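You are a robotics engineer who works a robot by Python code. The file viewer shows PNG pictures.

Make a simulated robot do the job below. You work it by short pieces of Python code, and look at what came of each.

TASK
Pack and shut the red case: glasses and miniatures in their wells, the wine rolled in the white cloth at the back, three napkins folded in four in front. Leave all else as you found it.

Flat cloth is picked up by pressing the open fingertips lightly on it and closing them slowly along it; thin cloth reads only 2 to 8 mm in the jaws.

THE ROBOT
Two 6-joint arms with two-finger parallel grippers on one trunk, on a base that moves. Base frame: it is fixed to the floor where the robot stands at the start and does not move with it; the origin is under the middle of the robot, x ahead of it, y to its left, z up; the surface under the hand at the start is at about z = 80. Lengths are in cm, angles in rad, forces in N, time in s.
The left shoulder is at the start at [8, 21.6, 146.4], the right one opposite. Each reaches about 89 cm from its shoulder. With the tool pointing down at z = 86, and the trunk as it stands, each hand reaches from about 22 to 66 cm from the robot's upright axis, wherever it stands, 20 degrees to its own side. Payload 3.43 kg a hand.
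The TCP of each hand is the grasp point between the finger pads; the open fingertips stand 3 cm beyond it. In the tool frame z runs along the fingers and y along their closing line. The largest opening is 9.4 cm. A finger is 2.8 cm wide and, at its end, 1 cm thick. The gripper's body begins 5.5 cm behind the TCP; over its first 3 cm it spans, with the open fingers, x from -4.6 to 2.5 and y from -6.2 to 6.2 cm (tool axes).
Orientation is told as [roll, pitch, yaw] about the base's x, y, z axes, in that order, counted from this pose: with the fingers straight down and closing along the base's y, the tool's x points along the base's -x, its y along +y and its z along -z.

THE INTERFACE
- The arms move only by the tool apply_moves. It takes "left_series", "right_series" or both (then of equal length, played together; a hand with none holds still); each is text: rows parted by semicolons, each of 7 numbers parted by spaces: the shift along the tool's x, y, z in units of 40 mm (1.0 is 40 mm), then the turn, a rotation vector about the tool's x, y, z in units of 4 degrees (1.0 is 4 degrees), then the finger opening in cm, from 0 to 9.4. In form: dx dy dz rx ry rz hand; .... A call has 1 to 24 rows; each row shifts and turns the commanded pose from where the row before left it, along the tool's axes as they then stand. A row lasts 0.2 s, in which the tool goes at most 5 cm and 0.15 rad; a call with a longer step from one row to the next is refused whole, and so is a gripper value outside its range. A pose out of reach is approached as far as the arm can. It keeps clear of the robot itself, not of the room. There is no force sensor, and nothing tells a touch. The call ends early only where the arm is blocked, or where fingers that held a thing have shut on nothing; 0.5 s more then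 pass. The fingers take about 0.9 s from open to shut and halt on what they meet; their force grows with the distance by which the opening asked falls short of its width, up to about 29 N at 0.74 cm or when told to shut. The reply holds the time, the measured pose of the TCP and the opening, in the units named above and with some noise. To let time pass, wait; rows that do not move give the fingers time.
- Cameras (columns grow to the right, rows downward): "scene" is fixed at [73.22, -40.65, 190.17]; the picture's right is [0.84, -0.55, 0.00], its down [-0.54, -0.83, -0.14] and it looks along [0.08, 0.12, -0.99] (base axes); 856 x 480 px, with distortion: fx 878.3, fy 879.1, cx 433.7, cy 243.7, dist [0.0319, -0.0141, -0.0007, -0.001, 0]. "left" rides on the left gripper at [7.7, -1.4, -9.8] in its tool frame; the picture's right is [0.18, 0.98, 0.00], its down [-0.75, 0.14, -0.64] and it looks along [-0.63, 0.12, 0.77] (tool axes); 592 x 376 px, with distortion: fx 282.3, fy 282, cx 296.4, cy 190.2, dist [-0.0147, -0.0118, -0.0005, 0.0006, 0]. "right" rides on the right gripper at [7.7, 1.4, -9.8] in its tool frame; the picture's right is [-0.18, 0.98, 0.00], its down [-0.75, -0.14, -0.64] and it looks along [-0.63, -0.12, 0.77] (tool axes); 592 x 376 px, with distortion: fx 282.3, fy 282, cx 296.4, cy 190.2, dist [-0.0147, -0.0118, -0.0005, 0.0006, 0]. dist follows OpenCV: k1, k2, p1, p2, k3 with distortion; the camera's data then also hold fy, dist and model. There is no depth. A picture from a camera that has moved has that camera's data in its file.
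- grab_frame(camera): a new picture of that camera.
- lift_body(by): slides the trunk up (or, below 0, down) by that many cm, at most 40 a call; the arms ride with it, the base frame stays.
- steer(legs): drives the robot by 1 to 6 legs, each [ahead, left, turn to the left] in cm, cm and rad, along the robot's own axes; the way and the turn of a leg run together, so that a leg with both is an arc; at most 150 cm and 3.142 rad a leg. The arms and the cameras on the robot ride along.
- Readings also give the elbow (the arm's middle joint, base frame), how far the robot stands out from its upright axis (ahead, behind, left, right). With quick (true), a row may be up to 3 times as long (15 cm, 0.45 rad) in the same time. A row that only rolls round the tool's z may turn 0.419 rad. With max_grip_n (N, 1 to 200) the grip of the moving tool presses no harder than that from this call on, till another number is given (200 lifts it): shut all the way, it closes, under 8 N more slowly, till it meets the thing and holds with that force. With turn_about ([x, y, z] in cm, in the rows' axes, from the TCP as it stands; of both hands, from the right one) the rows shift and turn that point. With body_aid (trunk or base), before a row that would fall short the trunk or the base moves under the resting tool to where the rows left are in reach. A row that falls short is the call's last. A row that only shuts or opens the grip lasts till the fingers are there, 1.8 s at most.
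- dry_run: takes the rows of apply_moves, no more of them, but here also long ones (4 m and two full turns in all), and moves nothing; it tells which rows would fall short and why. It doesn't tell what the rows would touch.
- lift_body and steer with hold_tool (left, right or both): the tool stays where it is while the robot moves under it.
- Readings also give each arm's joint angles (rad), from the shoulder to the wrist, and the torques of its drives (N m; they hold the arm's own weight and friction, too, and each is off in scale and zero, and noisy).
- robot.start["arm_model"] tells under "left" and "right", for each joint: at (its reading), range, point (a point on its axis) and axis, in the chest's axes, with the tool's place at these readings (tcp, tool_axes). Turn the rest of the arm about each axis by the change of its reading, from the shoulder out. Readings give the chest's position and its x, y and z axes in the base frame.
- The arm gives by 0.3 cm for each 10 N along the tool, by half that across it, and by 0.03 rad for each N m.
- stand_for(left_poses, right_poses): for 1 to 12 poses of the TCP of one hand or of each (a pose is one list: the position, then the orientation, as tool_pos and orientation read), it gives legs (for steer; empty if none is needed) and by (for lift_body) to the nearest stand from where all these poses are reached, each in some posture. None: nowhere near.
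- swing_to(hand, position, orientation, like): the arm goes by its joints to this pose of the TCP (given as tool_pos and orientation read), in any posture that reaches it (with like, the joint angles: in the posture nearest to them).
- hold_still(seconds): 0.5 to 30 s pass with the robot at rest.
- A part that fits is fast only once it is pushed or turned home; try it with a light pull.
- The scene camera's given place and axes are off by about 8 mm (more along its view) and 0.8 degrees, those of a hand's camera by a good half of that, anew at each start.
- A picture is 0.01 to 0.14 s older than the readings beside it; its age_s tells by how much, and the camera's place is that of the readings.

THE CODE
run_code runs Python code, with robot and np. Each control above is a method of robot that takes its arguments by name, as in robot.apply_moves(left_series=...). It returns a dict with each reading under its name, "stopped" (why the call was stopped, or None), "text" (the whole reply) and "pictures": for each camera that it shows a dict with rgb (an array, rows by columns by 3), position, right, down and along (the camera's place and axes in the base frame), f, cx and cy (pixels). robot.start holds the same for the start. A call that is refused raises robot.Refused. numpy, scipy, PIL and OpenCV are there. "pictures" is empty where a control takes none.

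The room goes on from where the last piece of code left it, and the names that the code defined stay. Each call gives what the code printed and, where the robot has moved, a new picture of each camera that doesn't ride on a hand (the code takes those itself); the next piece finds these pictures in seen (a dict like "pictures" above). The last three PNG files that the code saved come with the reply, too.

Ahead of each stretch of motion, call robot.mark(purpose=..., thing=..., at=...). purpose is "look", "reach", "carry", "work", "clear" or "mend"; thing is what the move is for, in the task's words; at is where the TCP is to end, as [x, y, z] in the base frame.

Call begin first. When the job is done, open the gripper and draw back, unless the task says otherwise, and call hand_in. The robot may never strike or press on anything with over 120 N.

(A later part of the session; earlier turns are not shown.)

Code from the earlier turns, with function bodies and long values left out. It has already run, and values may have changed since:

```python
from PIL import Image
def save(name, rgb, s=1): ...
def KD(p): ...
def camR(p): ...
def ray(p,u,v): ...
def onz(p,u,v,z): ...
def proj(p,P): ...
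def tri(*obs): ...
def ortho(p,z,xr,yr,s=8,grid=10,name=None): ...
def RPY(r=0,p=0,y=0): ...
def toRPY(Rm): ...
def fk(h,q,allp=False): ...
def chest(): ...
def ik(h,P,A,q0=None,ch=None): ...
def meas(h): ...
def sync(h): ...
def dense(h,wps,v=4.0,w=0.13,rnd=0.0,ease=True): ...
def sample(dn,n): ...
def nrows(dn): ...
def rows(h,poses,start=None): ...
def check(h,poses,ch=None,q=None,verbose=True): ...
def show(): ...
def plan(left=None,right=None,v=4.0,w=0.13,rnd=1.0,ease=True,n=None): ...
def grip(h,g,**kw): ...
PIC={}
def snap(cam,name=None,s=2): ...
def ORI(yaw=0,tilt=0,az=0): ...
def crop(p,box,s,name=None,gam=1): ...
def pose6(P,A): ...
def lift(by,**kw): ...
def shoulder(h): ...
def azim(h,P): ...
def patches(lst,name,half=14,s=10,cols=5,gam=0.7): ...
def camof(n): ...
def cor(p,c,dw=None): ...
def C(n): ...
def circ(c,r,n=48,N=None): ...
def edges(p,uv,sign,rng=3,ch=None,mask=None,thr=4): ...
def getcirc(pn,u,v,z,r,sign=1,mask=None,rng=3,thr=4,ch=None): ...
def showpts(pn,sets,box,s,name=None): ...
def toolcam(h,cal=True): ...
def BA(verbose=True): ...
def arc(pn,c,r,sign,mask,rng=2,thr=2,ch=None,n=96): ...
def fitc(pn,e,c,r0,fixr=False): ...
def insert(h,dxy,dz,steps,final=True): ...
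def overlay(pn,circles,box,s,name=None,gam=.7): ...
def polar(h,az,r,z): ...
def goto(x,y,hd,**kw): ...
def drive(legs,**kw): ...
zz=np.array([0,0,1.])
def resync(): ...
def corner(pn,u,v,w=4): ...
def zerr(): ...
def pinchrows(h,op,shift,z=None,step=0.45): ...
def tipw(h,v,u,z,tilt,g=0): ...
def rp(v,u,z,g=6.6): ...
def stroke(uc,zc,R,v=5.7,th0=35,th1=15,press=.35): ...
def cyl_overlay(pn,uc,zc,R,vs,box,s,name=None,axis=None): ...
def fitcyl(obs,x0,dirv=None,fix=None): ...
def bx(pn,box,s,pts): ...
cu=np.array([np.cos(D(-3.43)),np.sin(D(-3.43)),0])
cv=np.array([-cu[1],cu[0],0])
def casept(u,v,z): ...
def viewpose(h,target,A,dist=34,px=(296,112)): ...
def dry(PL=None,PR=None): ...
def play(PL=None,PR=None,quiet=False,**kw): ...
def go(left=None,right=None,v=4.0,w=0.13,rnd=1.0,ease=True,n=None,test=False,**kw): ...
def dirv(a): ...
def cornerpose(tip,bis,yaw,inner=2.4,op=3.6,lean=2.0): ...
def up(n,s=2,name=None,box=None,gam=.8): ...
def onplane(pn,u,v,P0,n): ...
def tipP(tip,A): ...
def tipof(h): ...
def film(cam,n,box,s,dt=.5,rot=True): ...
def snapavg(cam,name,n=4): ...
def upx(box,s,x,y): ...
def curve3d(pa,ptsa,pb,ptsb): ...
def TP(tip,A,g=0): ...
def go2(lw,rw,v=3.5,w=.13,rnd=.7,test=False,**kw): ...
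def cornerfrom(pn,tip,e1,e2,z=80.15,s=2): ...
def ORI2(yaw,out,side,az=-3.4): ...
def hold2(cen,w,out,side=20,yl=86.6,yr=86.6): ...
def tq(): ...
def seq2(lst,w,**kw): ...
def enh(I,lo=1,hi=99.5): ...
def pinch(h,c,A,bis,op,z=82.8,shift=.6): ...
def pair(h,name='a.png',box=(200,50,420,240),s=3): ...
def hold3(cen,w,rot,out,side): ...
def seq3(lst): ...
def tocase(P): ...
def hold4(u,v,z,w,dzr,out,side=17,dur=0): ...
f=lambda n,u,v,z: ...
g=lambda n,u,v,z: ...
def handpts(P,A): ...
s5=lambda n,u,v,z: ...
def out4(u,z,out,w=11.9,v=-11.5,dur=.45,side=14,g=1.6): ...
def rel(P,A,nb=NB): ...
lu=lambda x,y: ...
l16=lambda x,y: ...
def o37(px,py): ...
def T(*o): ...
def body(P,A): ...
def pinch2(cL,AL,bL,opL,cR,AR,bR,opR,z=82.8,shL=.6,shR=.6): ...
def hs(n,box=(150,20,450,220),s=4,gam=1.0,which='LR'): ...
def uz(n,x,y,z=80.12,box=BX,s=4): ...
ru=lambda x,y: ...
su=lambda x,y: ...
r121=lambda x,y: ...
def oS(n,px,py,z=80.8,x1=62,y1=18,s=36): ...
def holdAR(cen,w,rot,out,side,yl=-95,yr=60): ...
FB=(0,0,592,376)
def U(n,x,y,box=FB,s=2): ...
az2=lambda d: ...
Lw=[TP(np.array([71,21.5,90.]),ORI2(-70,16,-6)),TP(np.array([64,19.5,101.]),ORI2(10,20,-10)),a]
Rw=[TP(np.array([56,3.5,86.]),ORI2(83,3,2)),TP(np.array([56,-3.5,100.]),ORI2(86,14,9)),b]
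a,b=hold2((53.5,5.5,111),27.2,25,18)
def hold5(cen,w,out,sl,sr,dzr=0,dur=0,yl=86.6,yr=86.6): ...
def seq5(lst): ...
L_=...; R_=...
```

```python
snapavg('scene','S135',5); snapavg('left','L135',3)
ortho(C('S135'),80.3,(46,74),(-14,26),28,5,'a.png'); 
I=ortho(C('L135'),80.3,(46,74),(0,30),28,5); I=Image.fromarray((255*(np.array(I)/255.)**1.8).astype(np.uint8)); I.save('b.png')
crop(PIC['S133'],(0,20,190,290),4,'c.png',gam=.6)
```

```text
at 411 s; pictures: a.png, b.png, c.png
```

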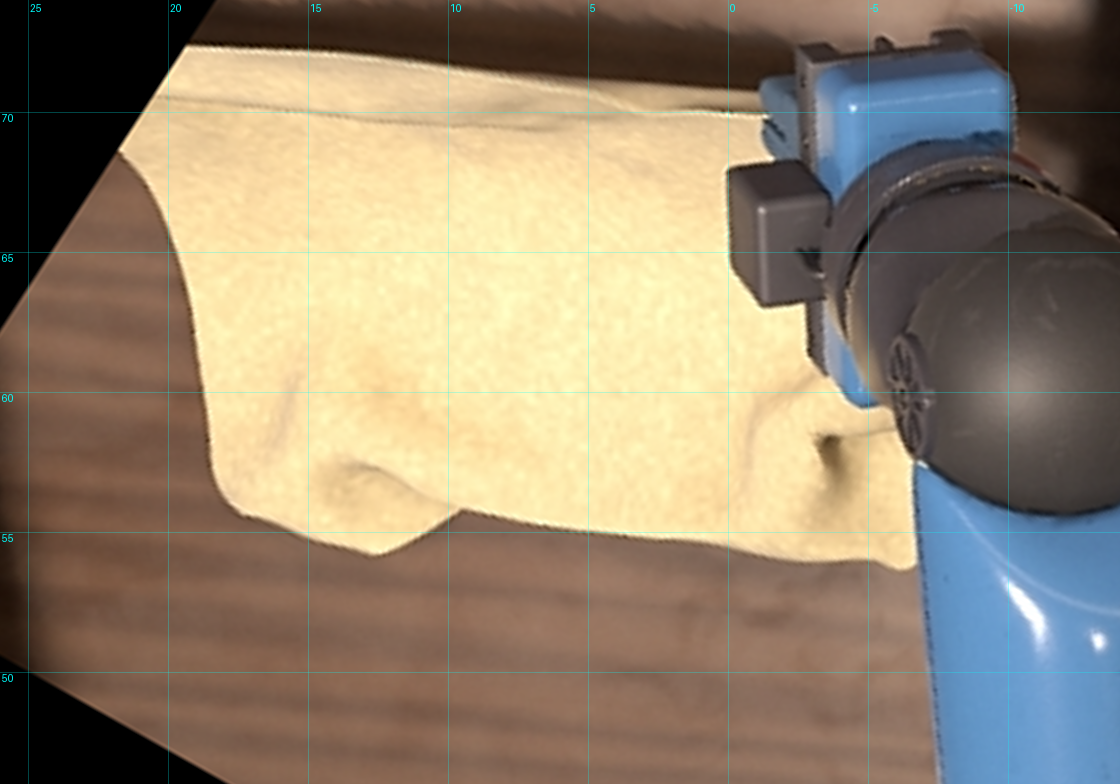

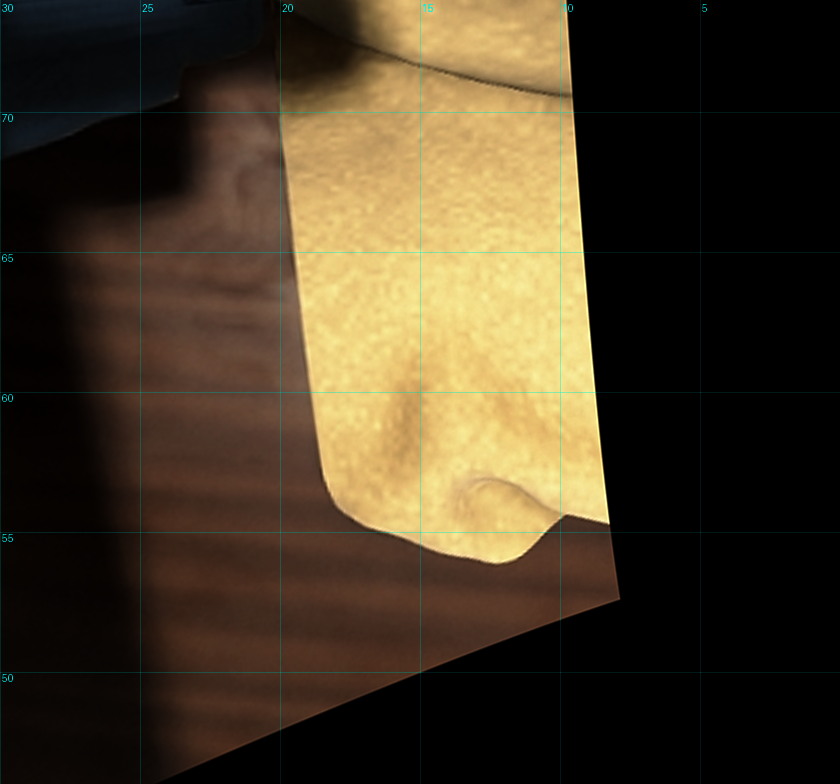

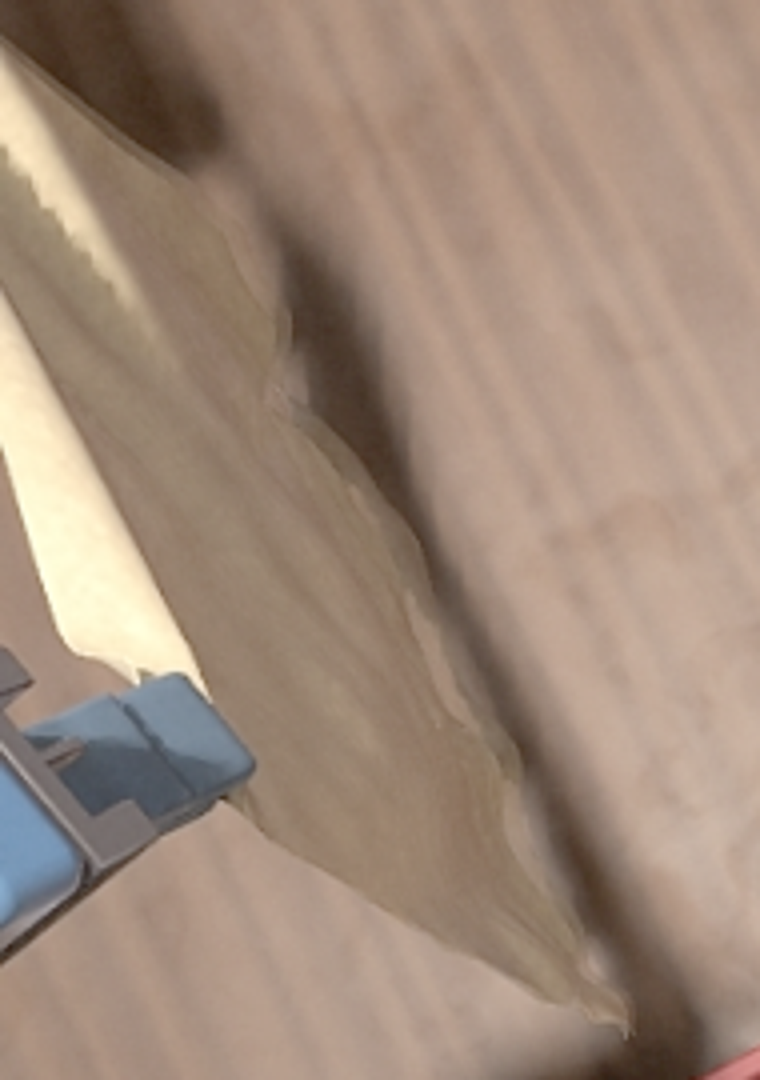

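```python
lay=[((66,6.5,101),27.3,19,18,32,-.7),((60,6.5,106.3),27.3,22,18,32,-.7),((55,6.5,103.8),27.3,18,18,30,-.7),((50,6.5,99),27.3,10,16,28,-.7),((45.5,6.5,94),27.3,0,14,26,-.7)]
L_,R_=seq5(lay); print(go2(L_,R_,v=3,test=True))
fold=[((50,6.5,93),27.3,-8,14,24,-.7),((56,6.5,88),27.3,-18,14,20,-.3),((60,6.5,82.5),27.3,-25,12,16,0)]
L2,R2=seq5(fold)
for h,w in(('left',L2[-1]),('right',R2[-1])):
    print(h,np.round(w[0],1))
print(go2(L_+L2,R_+R2,v=4.5,w=.2,test=True))
```

```text
13 rows; tip distance [27.3 27.3] every row is in reach
True
left [62.1 20.7 85.2]
right [60.4 -8.  85.1]
14 rows; tip distance [27.3 27.3] every row is in reach
True
at 415 s; pictures: scene
```

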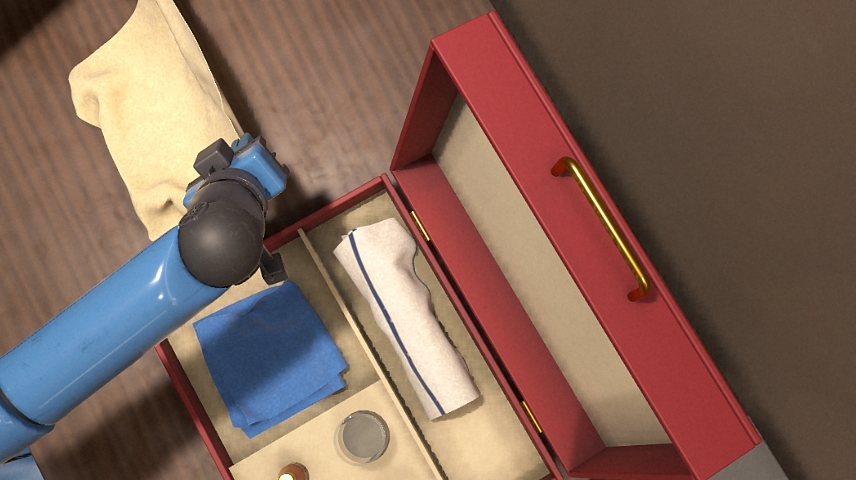

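```python
robot.mark(purpose='mend',thing='beige napkin',at=[55,6.5,107])
L_,R_=seq5([((66,6.5,101.5),27.3,19,18,32,-.7),((59.5,6.5,106.8),27.3,22,18,32,-.7),((54.5,6.5,105),27.3,19,18,30,-.7)])
go2(L_,R_,v=3,rnd=.6)
snapavg('scene','S136',3); ortho(C('S136'),80.3,(46,74),(-14,26),28,5,'c.png'); hs(136,FB,2)
```

```text
9 rows; tip distance [27.3 27.3] every row is in reach
left [ 54.41  21.19 107.64] [-19.9  17.1  80.6] g 0.14 err [-0.03  0.08 -0.06] 0.002 q [0.34, -0.103, 0.0, 2.272, 0.44, -1.934, 1.375]
right [ 52.74  -8.6  106.87] [-21.8 -28.   97.4] g 0.18 err [-0.01 -0.03  0.11] 0.004 q [-0.225, -0.155, 0.0, 2.241, 0.433, -1.635, -1.3]
t 417.3 base [12.39, -1.23, -0.05] chest [12.34, -1.33, 147.64] stopped None
at 420 s; pictures: scene, c.png, a.png, b.png
```

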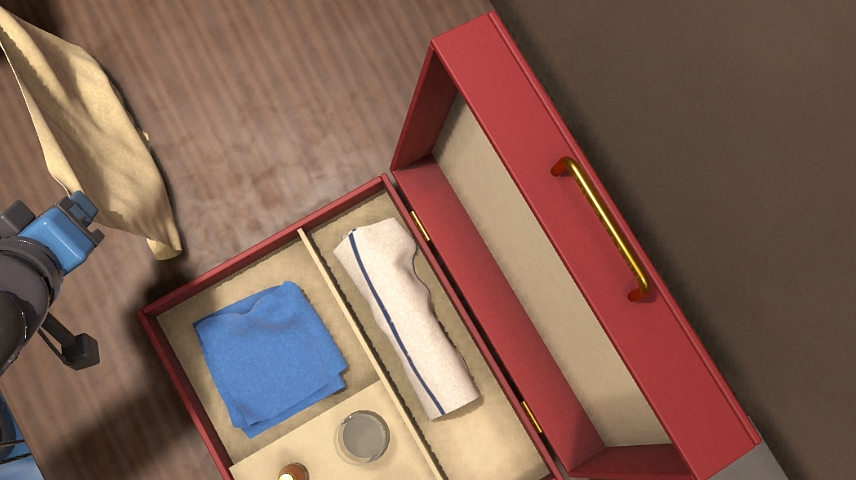

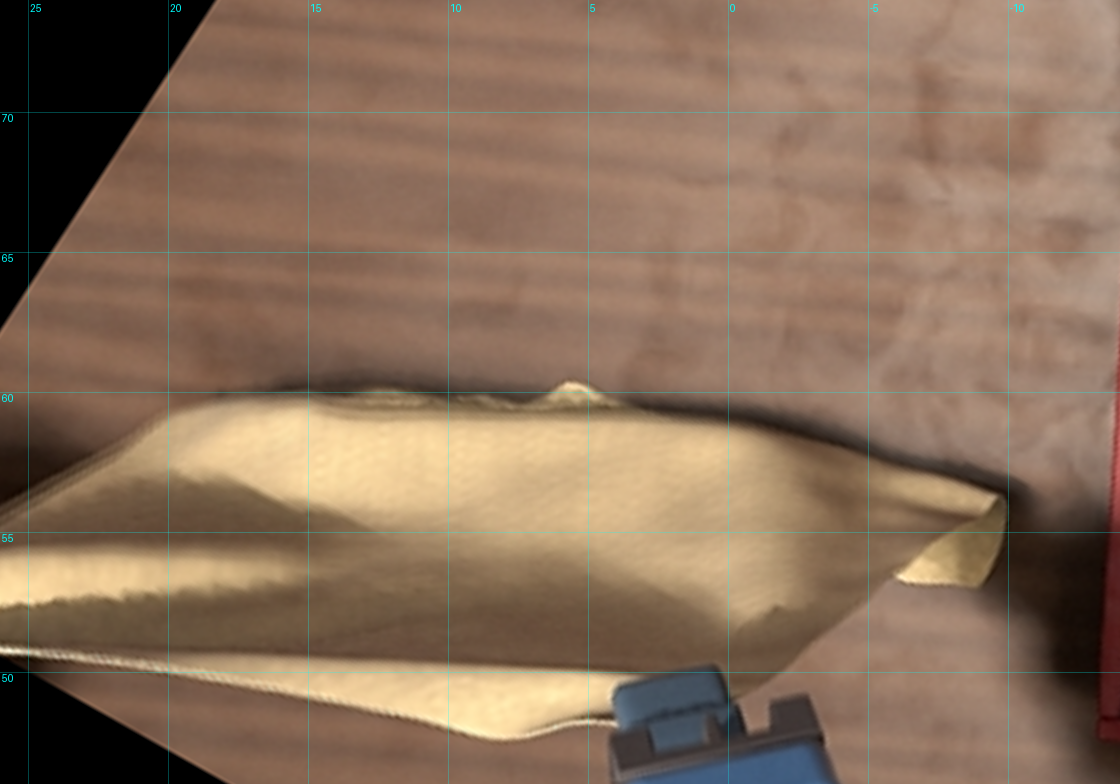

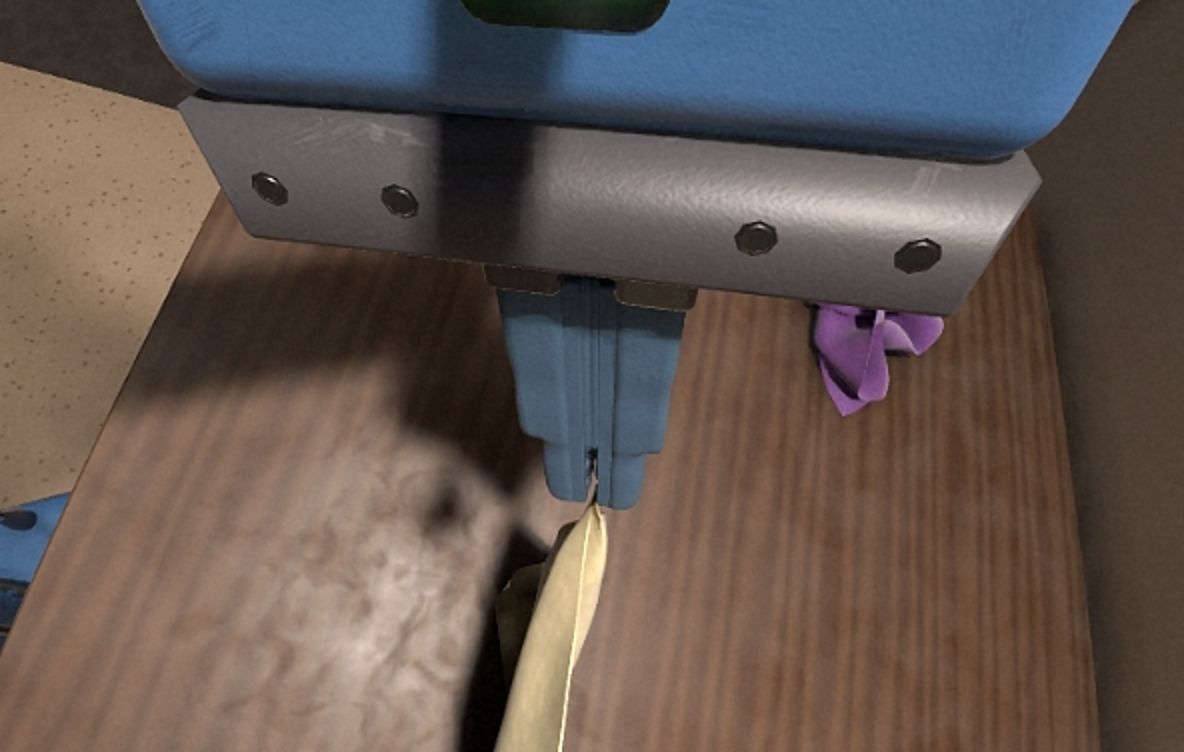

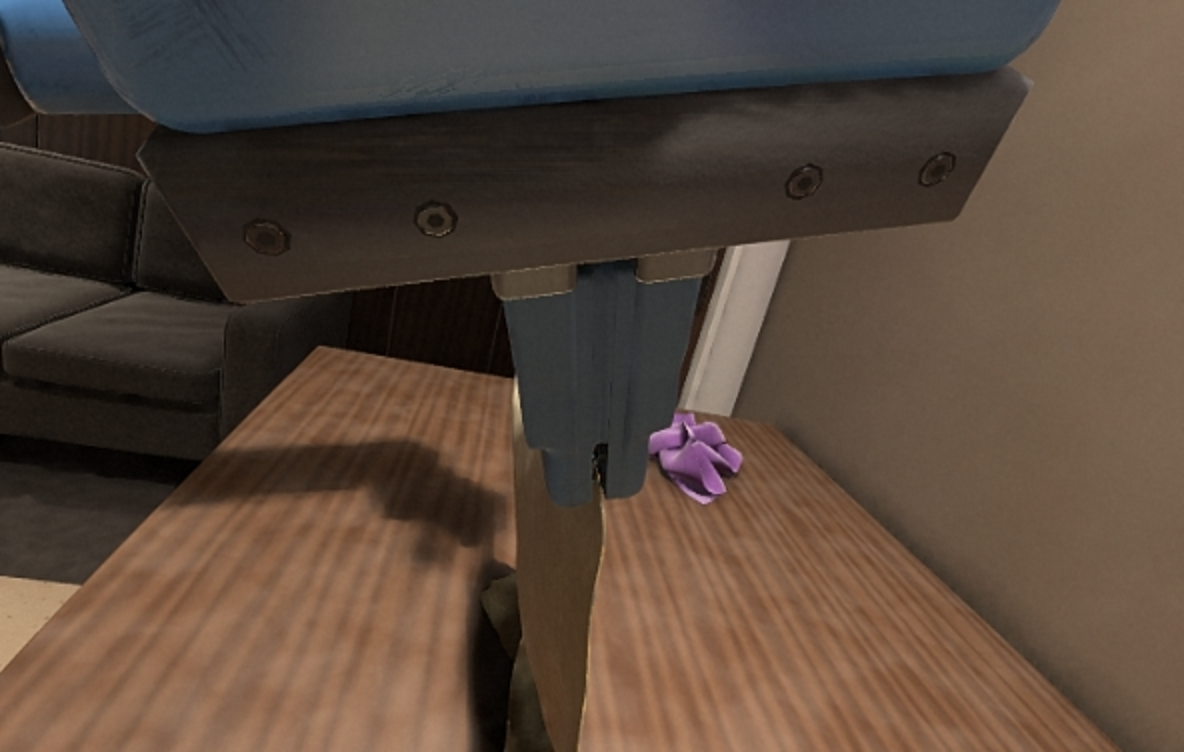

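```python
robot.mark(purpose='mend',thing='beige napkin',at=[58,6.5,117])
L_,R_=seq5([((58,5,115),27.2,33,18,32,-.7)])
go2(L_,R_,v=3.5,rnd=.6)
snapavg('scene','S137',3); crop(PIC['S137'],(0,20,240,300),4,'c.png',gam=.7); hs(137,FB,2,gam=.7)
```

```text
4 rows; tip distance [27.2 27.3] every row is in reach
left [ 57.35  19.68 117.35] [-34.2  15.2  76.6] g 0.14 err [ 0.03  0.09 -0.04] 0.004 q [0.311, 0.002, 0.0, 2.457, 0.517, -1.953, 1.48]
right [ 55.71 -10.15 116.54] [-37.6 -26.1 105.5] g 0.18 err [ 0.   -0.07  0.11] 0.006 q [-0.157, -0.063, 0.0, 2.421, 0.463, -1.689, -1.358]
t 421.5 base [12.4, -1.23, -0.05] chest [12.36, -1.31, 147.64] stopped None
at 423 s; pictures: scene, c.png, a.png, b.png
```

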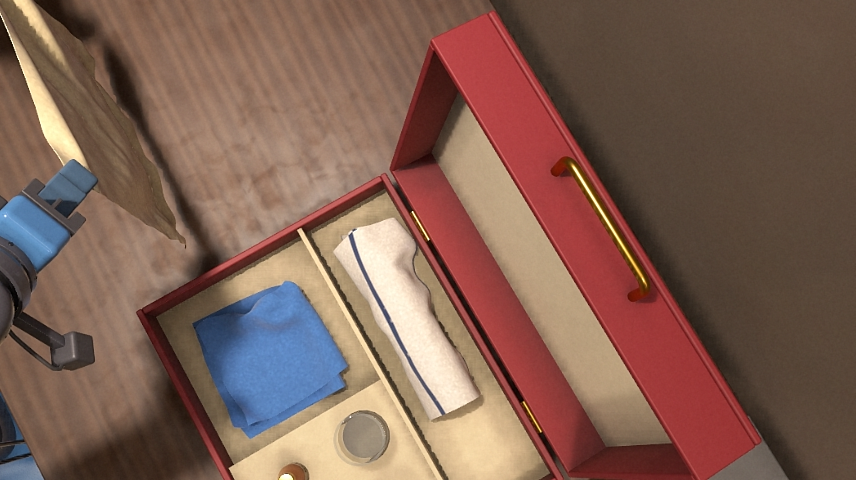

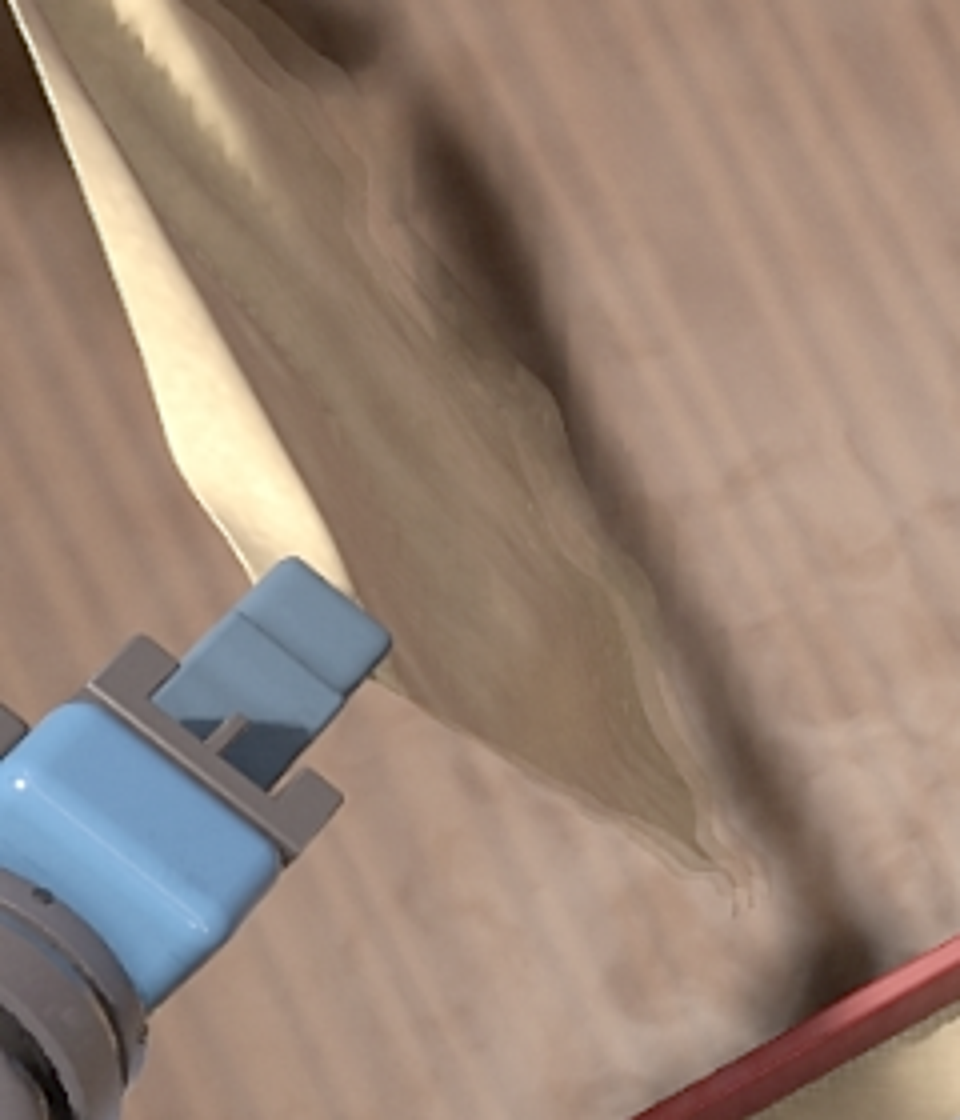

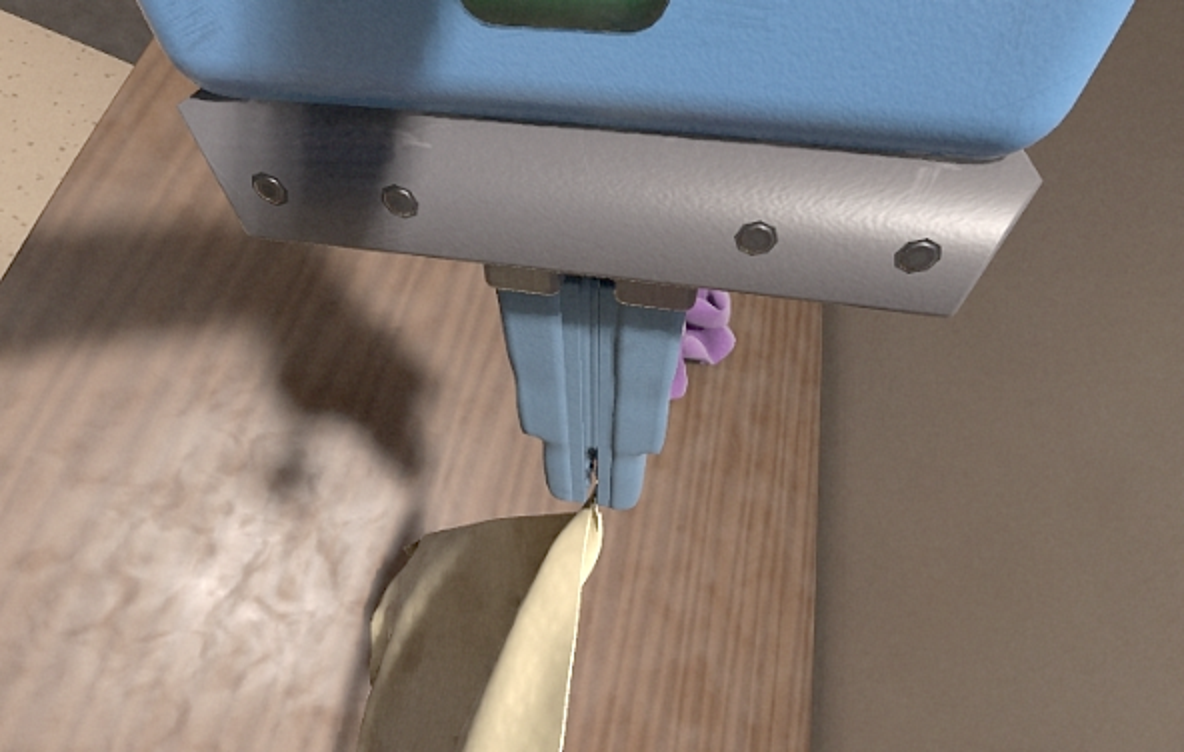

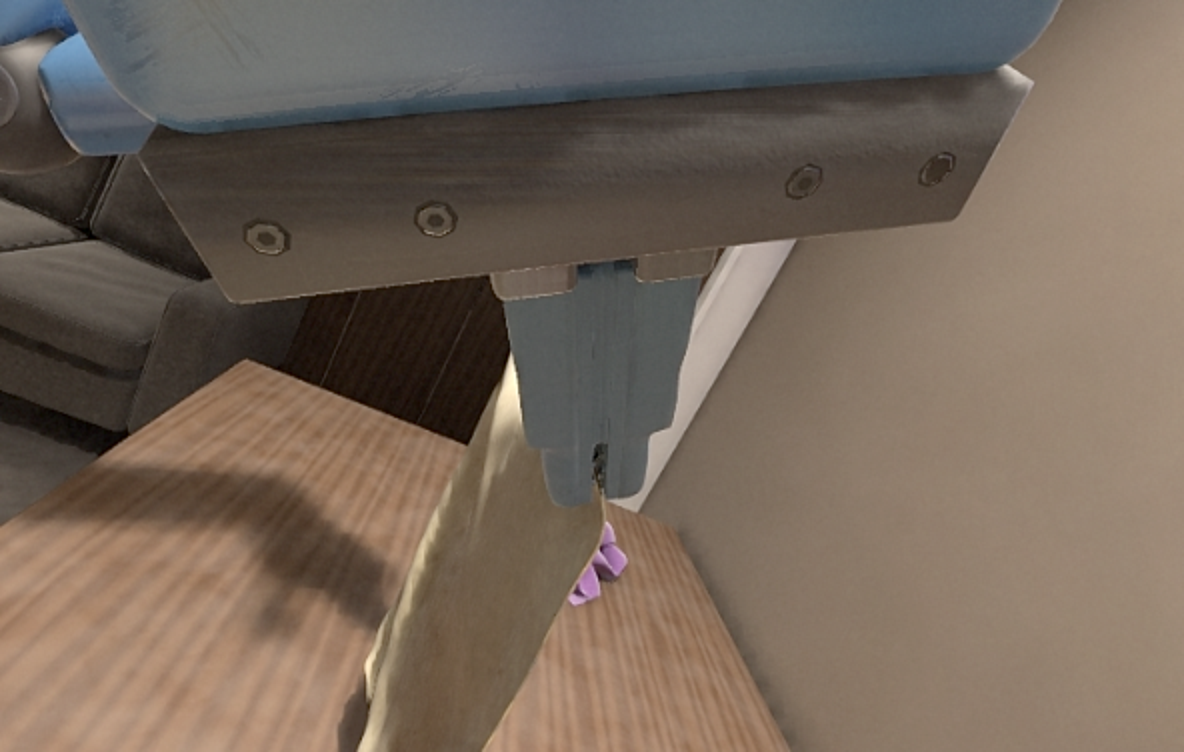

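```python
lay=[((72,6.5,111),27.2,27,18,32,-1.2),((69,6.5,107.4),27.2,24,18,32,-1.2),((62,6.5,106.3),27.2,22,18,32,-1.2),((56,6.5,105),27.2,19,18,30,-1.2),((50.5,6.5,101),27.2,13,16,28,-1.2),((45,6.5,94.3),27.2,-1,14,26,-1.2)]
L_,R_=seq5(lay)
robot.mark(purpose='work',thing='beige napkin',at=[45,6.5,97])
go2(L_,R_,v=3.2,rnd=.7)
snapavg('scene','S138',3); ortho(C('S138'),80.3,(40,74),(-14,26),28,5,'c.png'); hs(138,FB,2,gam=1.2)
```

```text
16 rows; tip distance [27.2 27.2] every row is in reach
left [45.83 20.83 97.07] [ 0.9 14.1 86.8] g 0.14 err [-0.08  0.03 -0.14] 0.003 q [0.284, -0.262, 0.0, 2.114, 0.248, -1.93, 1.356]
right [44.13 -8.45 95.82] [  0.9 -25.9  86.1] g 0.18 err [-0.03 -0.06  0.02] 0.004 q [-0.283, -0.284, 0.0, 2.047, 0.436, -1.63, -1.216]
t 427.2 base [12.4, -1.23, -0.05] chest [12.34, -1.32, 147.64] stopped None
at 430 s; pictures: scene, c.png, a.png, b.png
```

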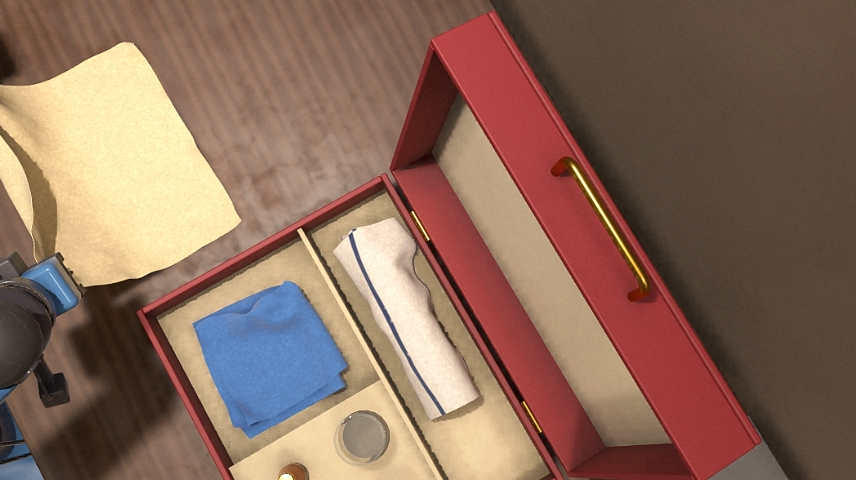

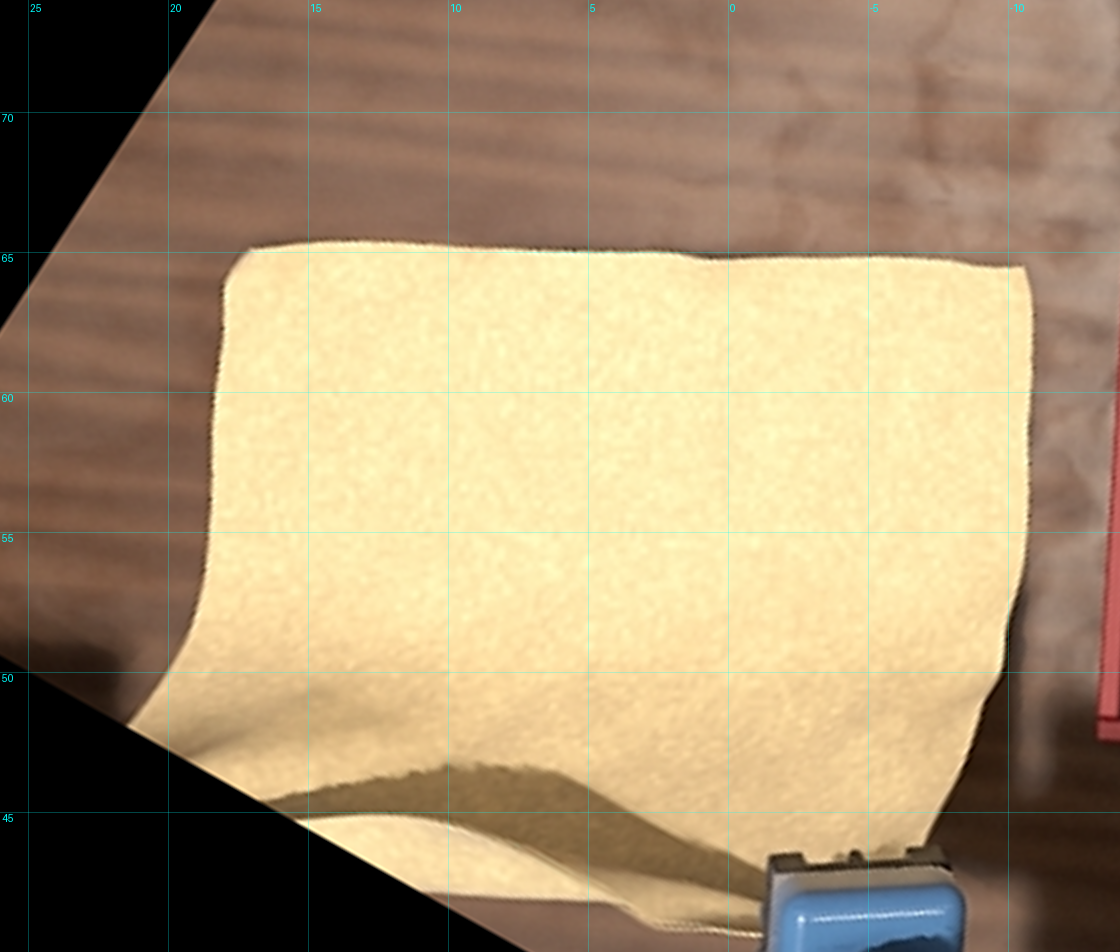

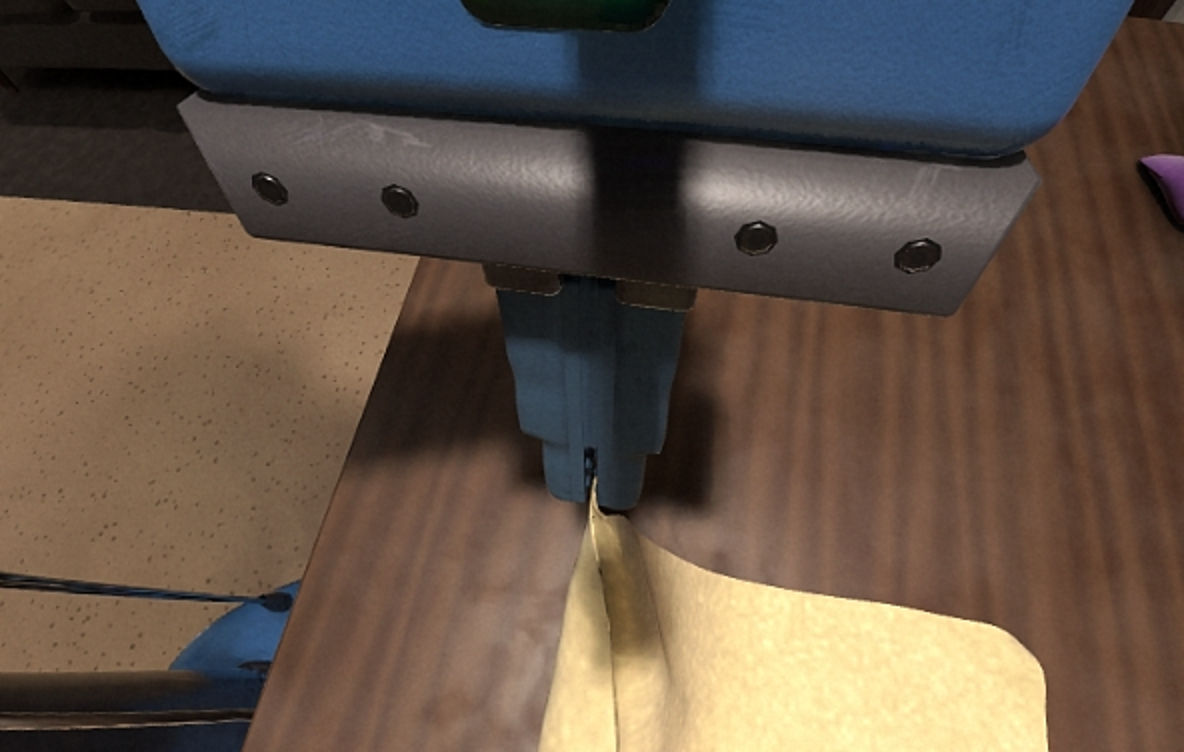

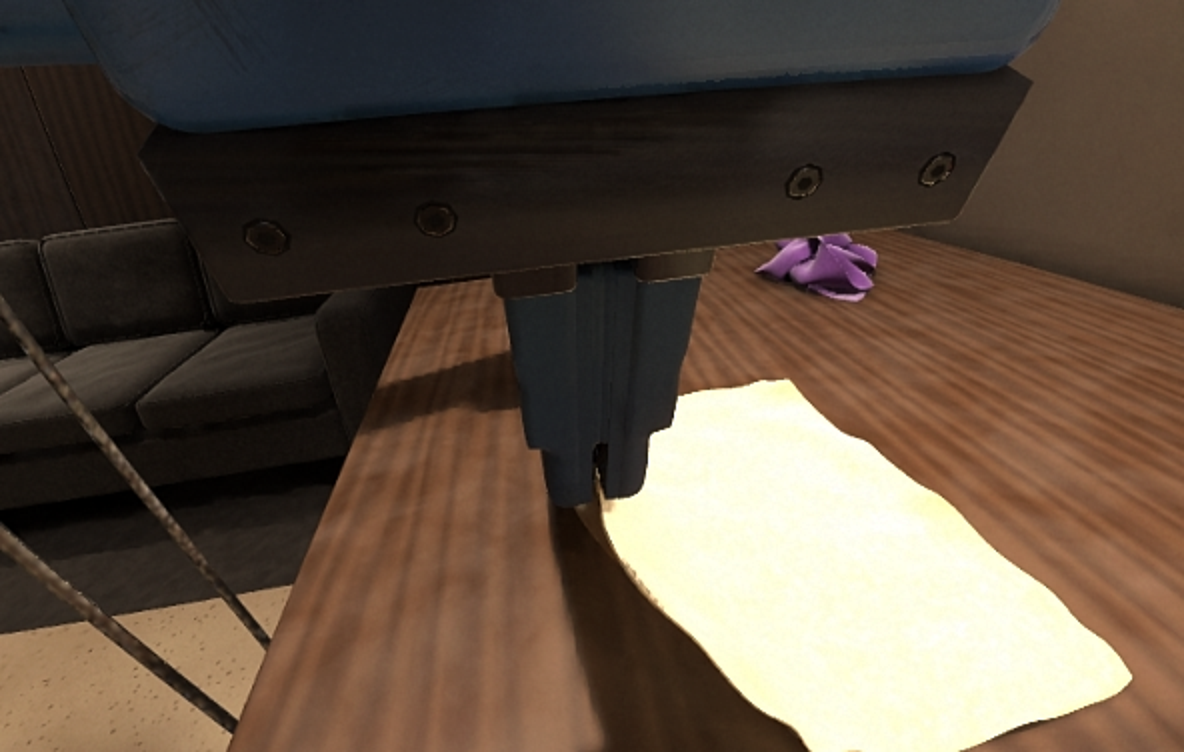

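```python
fold=[((45,5.8,92.2),27.0,-3,14,26,-1.0),((50.7,5.0,93),27.0,-9,14,25,-1.0),((57,4.4,90.6),26.9,-16,14,22,-.8),((61.2,4.1,86.3),26.7,-22,13,18,-.4,-.2),((62.0,4.0,82.6),26.5,-27,12,15,0,0)]
L_,R_=seq5(fold)
robot.mark(purpose='work',thing='beige napkin',at=[63,4,85])
go2(L_,R_,v=2.2,rnd=.6)
print(tipof('left').round(1),tipof('right').round(1))
snapavg('scene','S139',3); ortho(C('S139'),80.3,(40,74),(-14,26),28,5,'c.png'); hs(139,FB,2,gam=1.2)
```

```text
13 rows; tip distance [26.5 27.1] right hand would fall short: row 13 (row 13: the arm is stretched; short by 0.4 cm and 0.017 rad; the last pose is in reach with the trunk moved by -10.0 cm; with body_aid the robot looks for a place from which the rows are in reach)
Traceback (most recent call last):
  File "code164", line 4, in <module>
    go2(L_,R_,v=2.2,rnd=.6)
    ~~~^^^^^^^^^^^^^^^^^^^^
  File "code81", line 13, in go2
    if 'fall short' in t: raise RuntimeError('unreachable')
                          ^^^^^^^^^^^^^^^^^^^^^^^^^^^^^^^^^
RuntimeError: unreachable
at 430 s; pictures: scene
```

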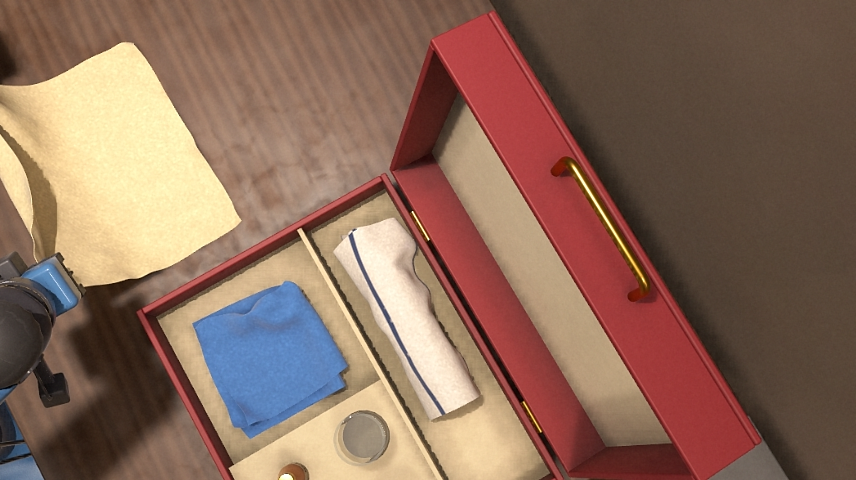

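```python
fold=[((45,5.8,92.2),27.0,-3,14,26,-1.0),((50.7,5.0,93),27.0,-9,14,25,-1.0),((57,4.4,90.8),26.9,-17,14,22,-.7),((61.9,4.0,86.7),26.5,-26,12,15,0,0)]
L_,R_=seq5(fold)
robot.mark(purpose='work',thing='beige napkin',at=[63,4,85])
go2(L_,R_,v=2.2,rnd=.6,quiet=True)
lift(-4); resync()
print(tipof('left').round(1),tipof('right').round(1))
snapavg('scene','S139',3); ortho(C('S139'),80.3,(40,74),(-14,26),28,5,'c.png'); hs(139,FB,2,gam=1.2)
```

```text
12 rows; tip distance [26.5 27.1] every row is in reach
STOPPED stopped in row 10 (left hand): the held thing left the tool; the commanded pose is now the measured one
clock: 432.8
left_tool_pos: [60.84, 18.27, 91.72]
left_orientation: [0.372, 0.216, 1.59]
left_grip_width: 0.0
left_joint angles: [0.106, 0.332, 0.0, 1.222, 0.201, -1.934, 1.525]
left_joint torques: [2.54, 15.25, 0.99, 6.0, 0.63, -0.14, 0.32]
left_elbow: [36.7, 20.71, 114.59]
right_tool_pos: [59.09, -10.25, 91.39]
right_orientation: [0.379, -0.307, 1.393]
right_grip_width: 0.18
right_joint angles: [-0.178, 0.328, 0.0, 1.201, 0.401, -1.805, -1.285]
right_joint torques: [-0.89, 15.55, -0.44, 6.82, 0.8, -0.45, 0.11]
right_elbow: [34.3, -21.3, 114.5]
left joints allow a turn about the tool's z of: [4.538, -1.396]
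right joints allow a turn about the tool's z of: [4.189, -1.571]
trunk travel left (down, up): [-80.8, 3.2]
robot x, y, heading: [12.38, -1.23, -0.05]
stands out: [60.0, 40.0, 34.0, 33.0]
chest position: [12.2, -1.33, 147.64]
chest axes: [[0.9988, -0.0494, 0.001], [0.0494, 0.9988, 0.0002], [-0.001, -0.0001, 1.0]]
stopped in row 10 (left hand): the held thing left the tool; the commanded pose is now the measured one
left [60.84 18.27 91.72] [21.3 12.4 91.1] g 0.0 err [-3.17  0.5   2.38] 0.093 q [0.106, 0.332, 0.0, 1.222, 0.201, -1.934, 1.525]
right [ 59.09 -10.25  91.39] [ 21.7 -17.6  79.8] g 0.18 err [-3.24 -0.17  2.09] 0.115 q [-0.178, 0.328, 0.0, 1.201, 0.401, -1.805, -1.285]
t 432.8 base [12.38, -1.23, -0.05] chest [12.2, -1.33, 147.64] stopped stopped in row 10 (left hand): the held thing left the tool; the commanded pose is now the measured one
Traceback (most recent call last):
  File "code165", line 4, in <module>
    go2(L_,R_,v=2.2,rnd=.6,quiet=True)
    ~~~^^^^^^^^^^^^^^^^^^^^^^^^^^^^^^^
  File "code81", line 14, in go2
    return play(PL,PR,**kw)
  File "code63", line 20, in play
    raise RuntimeError('stopped')
RuntimeError: stopped
at 433 s; pictures: scene
```

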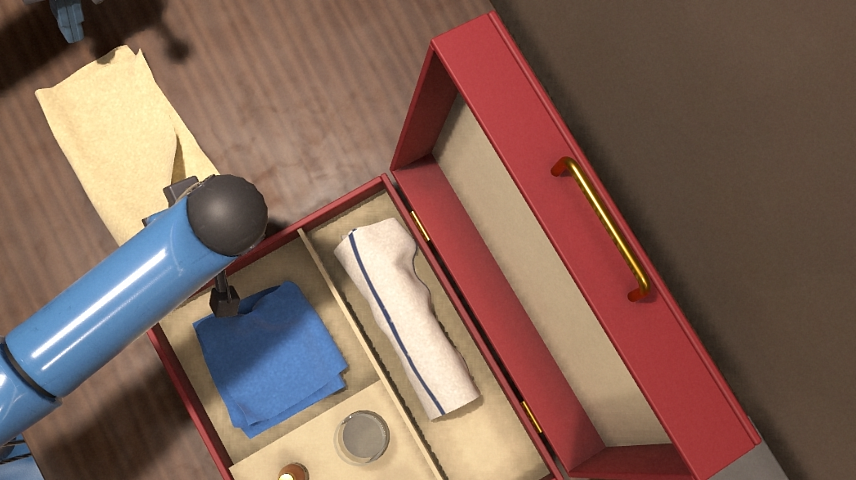

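```python
snapavg('scene','S139',4); I=ortho(C('S139'),80.3,(44,70),(-14,24),30,5); Image.fromarray((255*(np.array(I)/255.)**1.6).astype(np.uint8)).save('c.png'); hs(139,FB,2,gam=1.5)
```

```text
at 433 s; pictures: c.png, a.png, b.png
```

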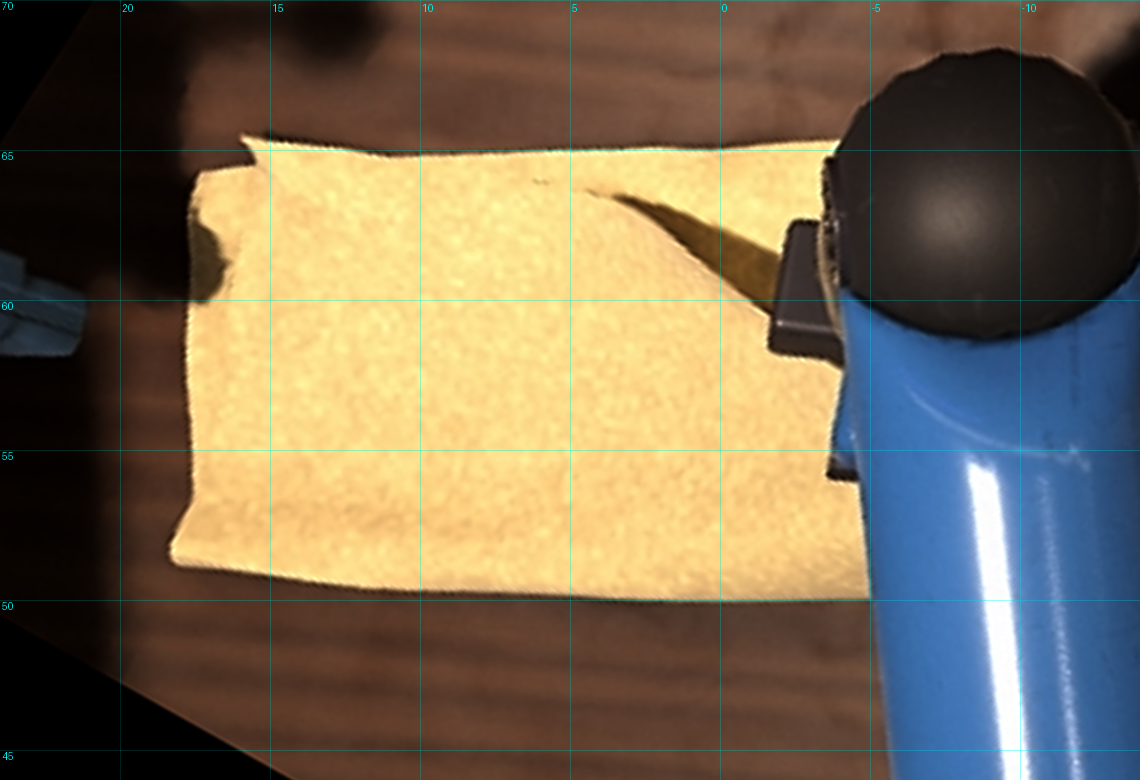

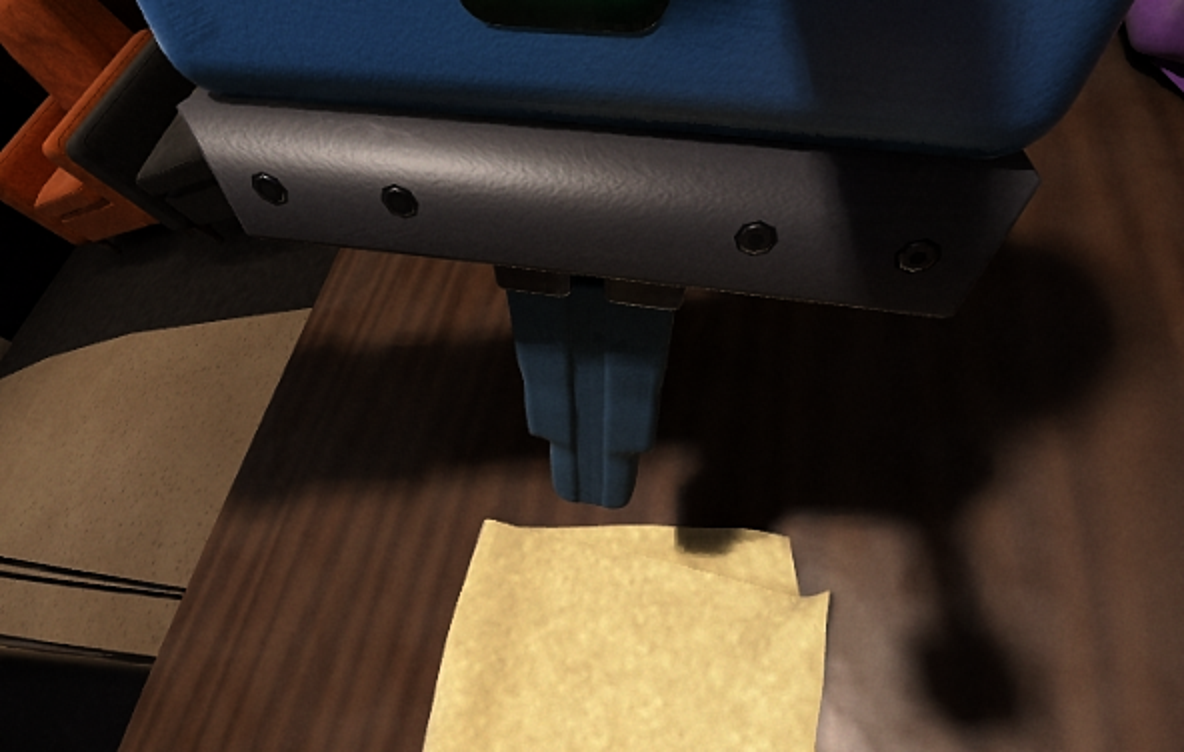

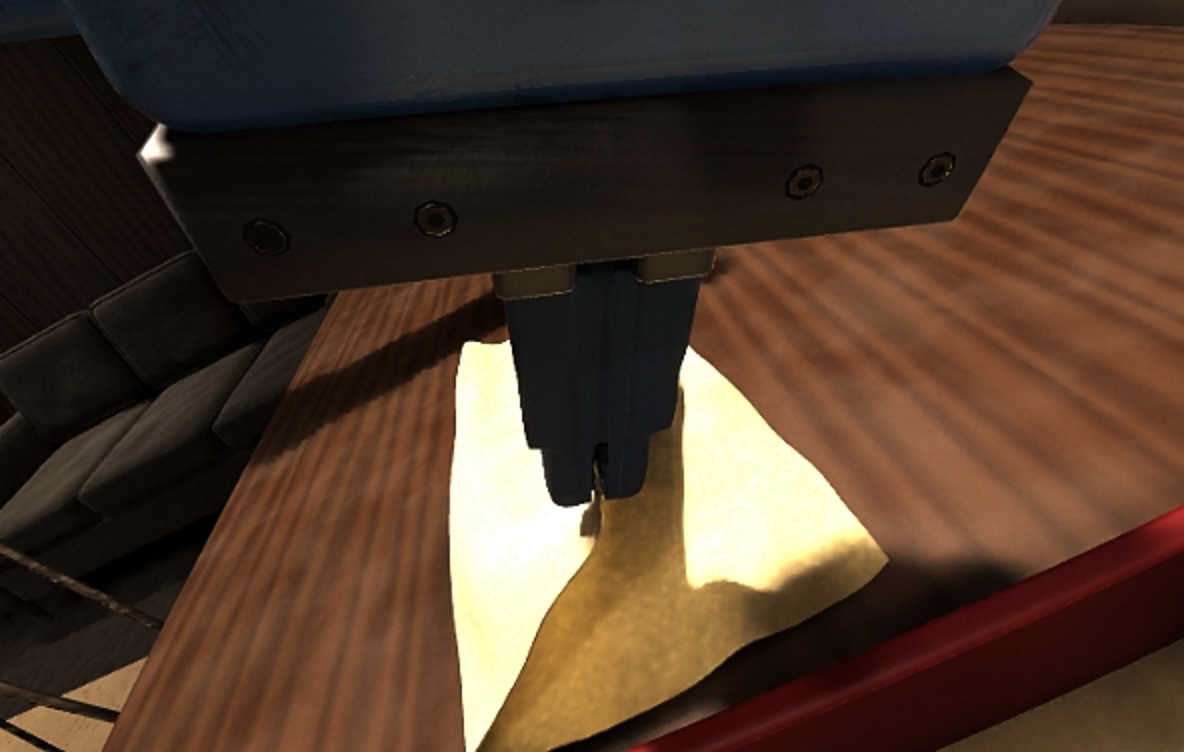

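```python
c=onz(C('R139'),*upx(FB,2,889,561),80.2); print(c, onz(C('R139'),*upx(FB,2,720,660),80.2))
robot.mark(purpose='work',thing='beige napkin',at=[63.5,-10.5,85])
tipR=np.array([c[0]-3.0,c[1]+1.5,82.5]); Ar=ORI2(86.6,-27,12)
# the left hand meanwhile rises and turns for the next grip
go(right=[TP(tipR+np.array([-.3,0,4.2]),Ar)],left=[(np.array([60.5,17,96.]),ORI2(60,-5,-5),3.0)],v=1.5,w=.14,quiet=True)
lift(-4.2); resync()
print(tipof('right').round(1))
hs(140,FB,2,gam=1.5,which='R')
```

```text
[ 64.90630225 -10.58483502  80.2       ] [ 58.57610244 -10.98494242  80.2       ]
left [60.61 17.   91.78] [ 2.3  6.8 60.3] g 3.0 err [0. 0. 0.] 0.0 q [0.023, 0.161, 0.0, 1.648, 0.091, -1.899, 1.103]
right [62.96 -9.78 85.09] [ 27.4 -10.8  81.1] g 0.18 err [0. 0. 0.] 0.0 q [-0.213, 0.618, 0.0, 0.648, 0.309, -1.676, -1.33]
t 435.9 base [12.4, -1.23, -0.05] chest [12.33, -1.32, 143.44] stopped None
[61.7 -9.1 82.5]
at 436 s; pictures: scene, b.png
```

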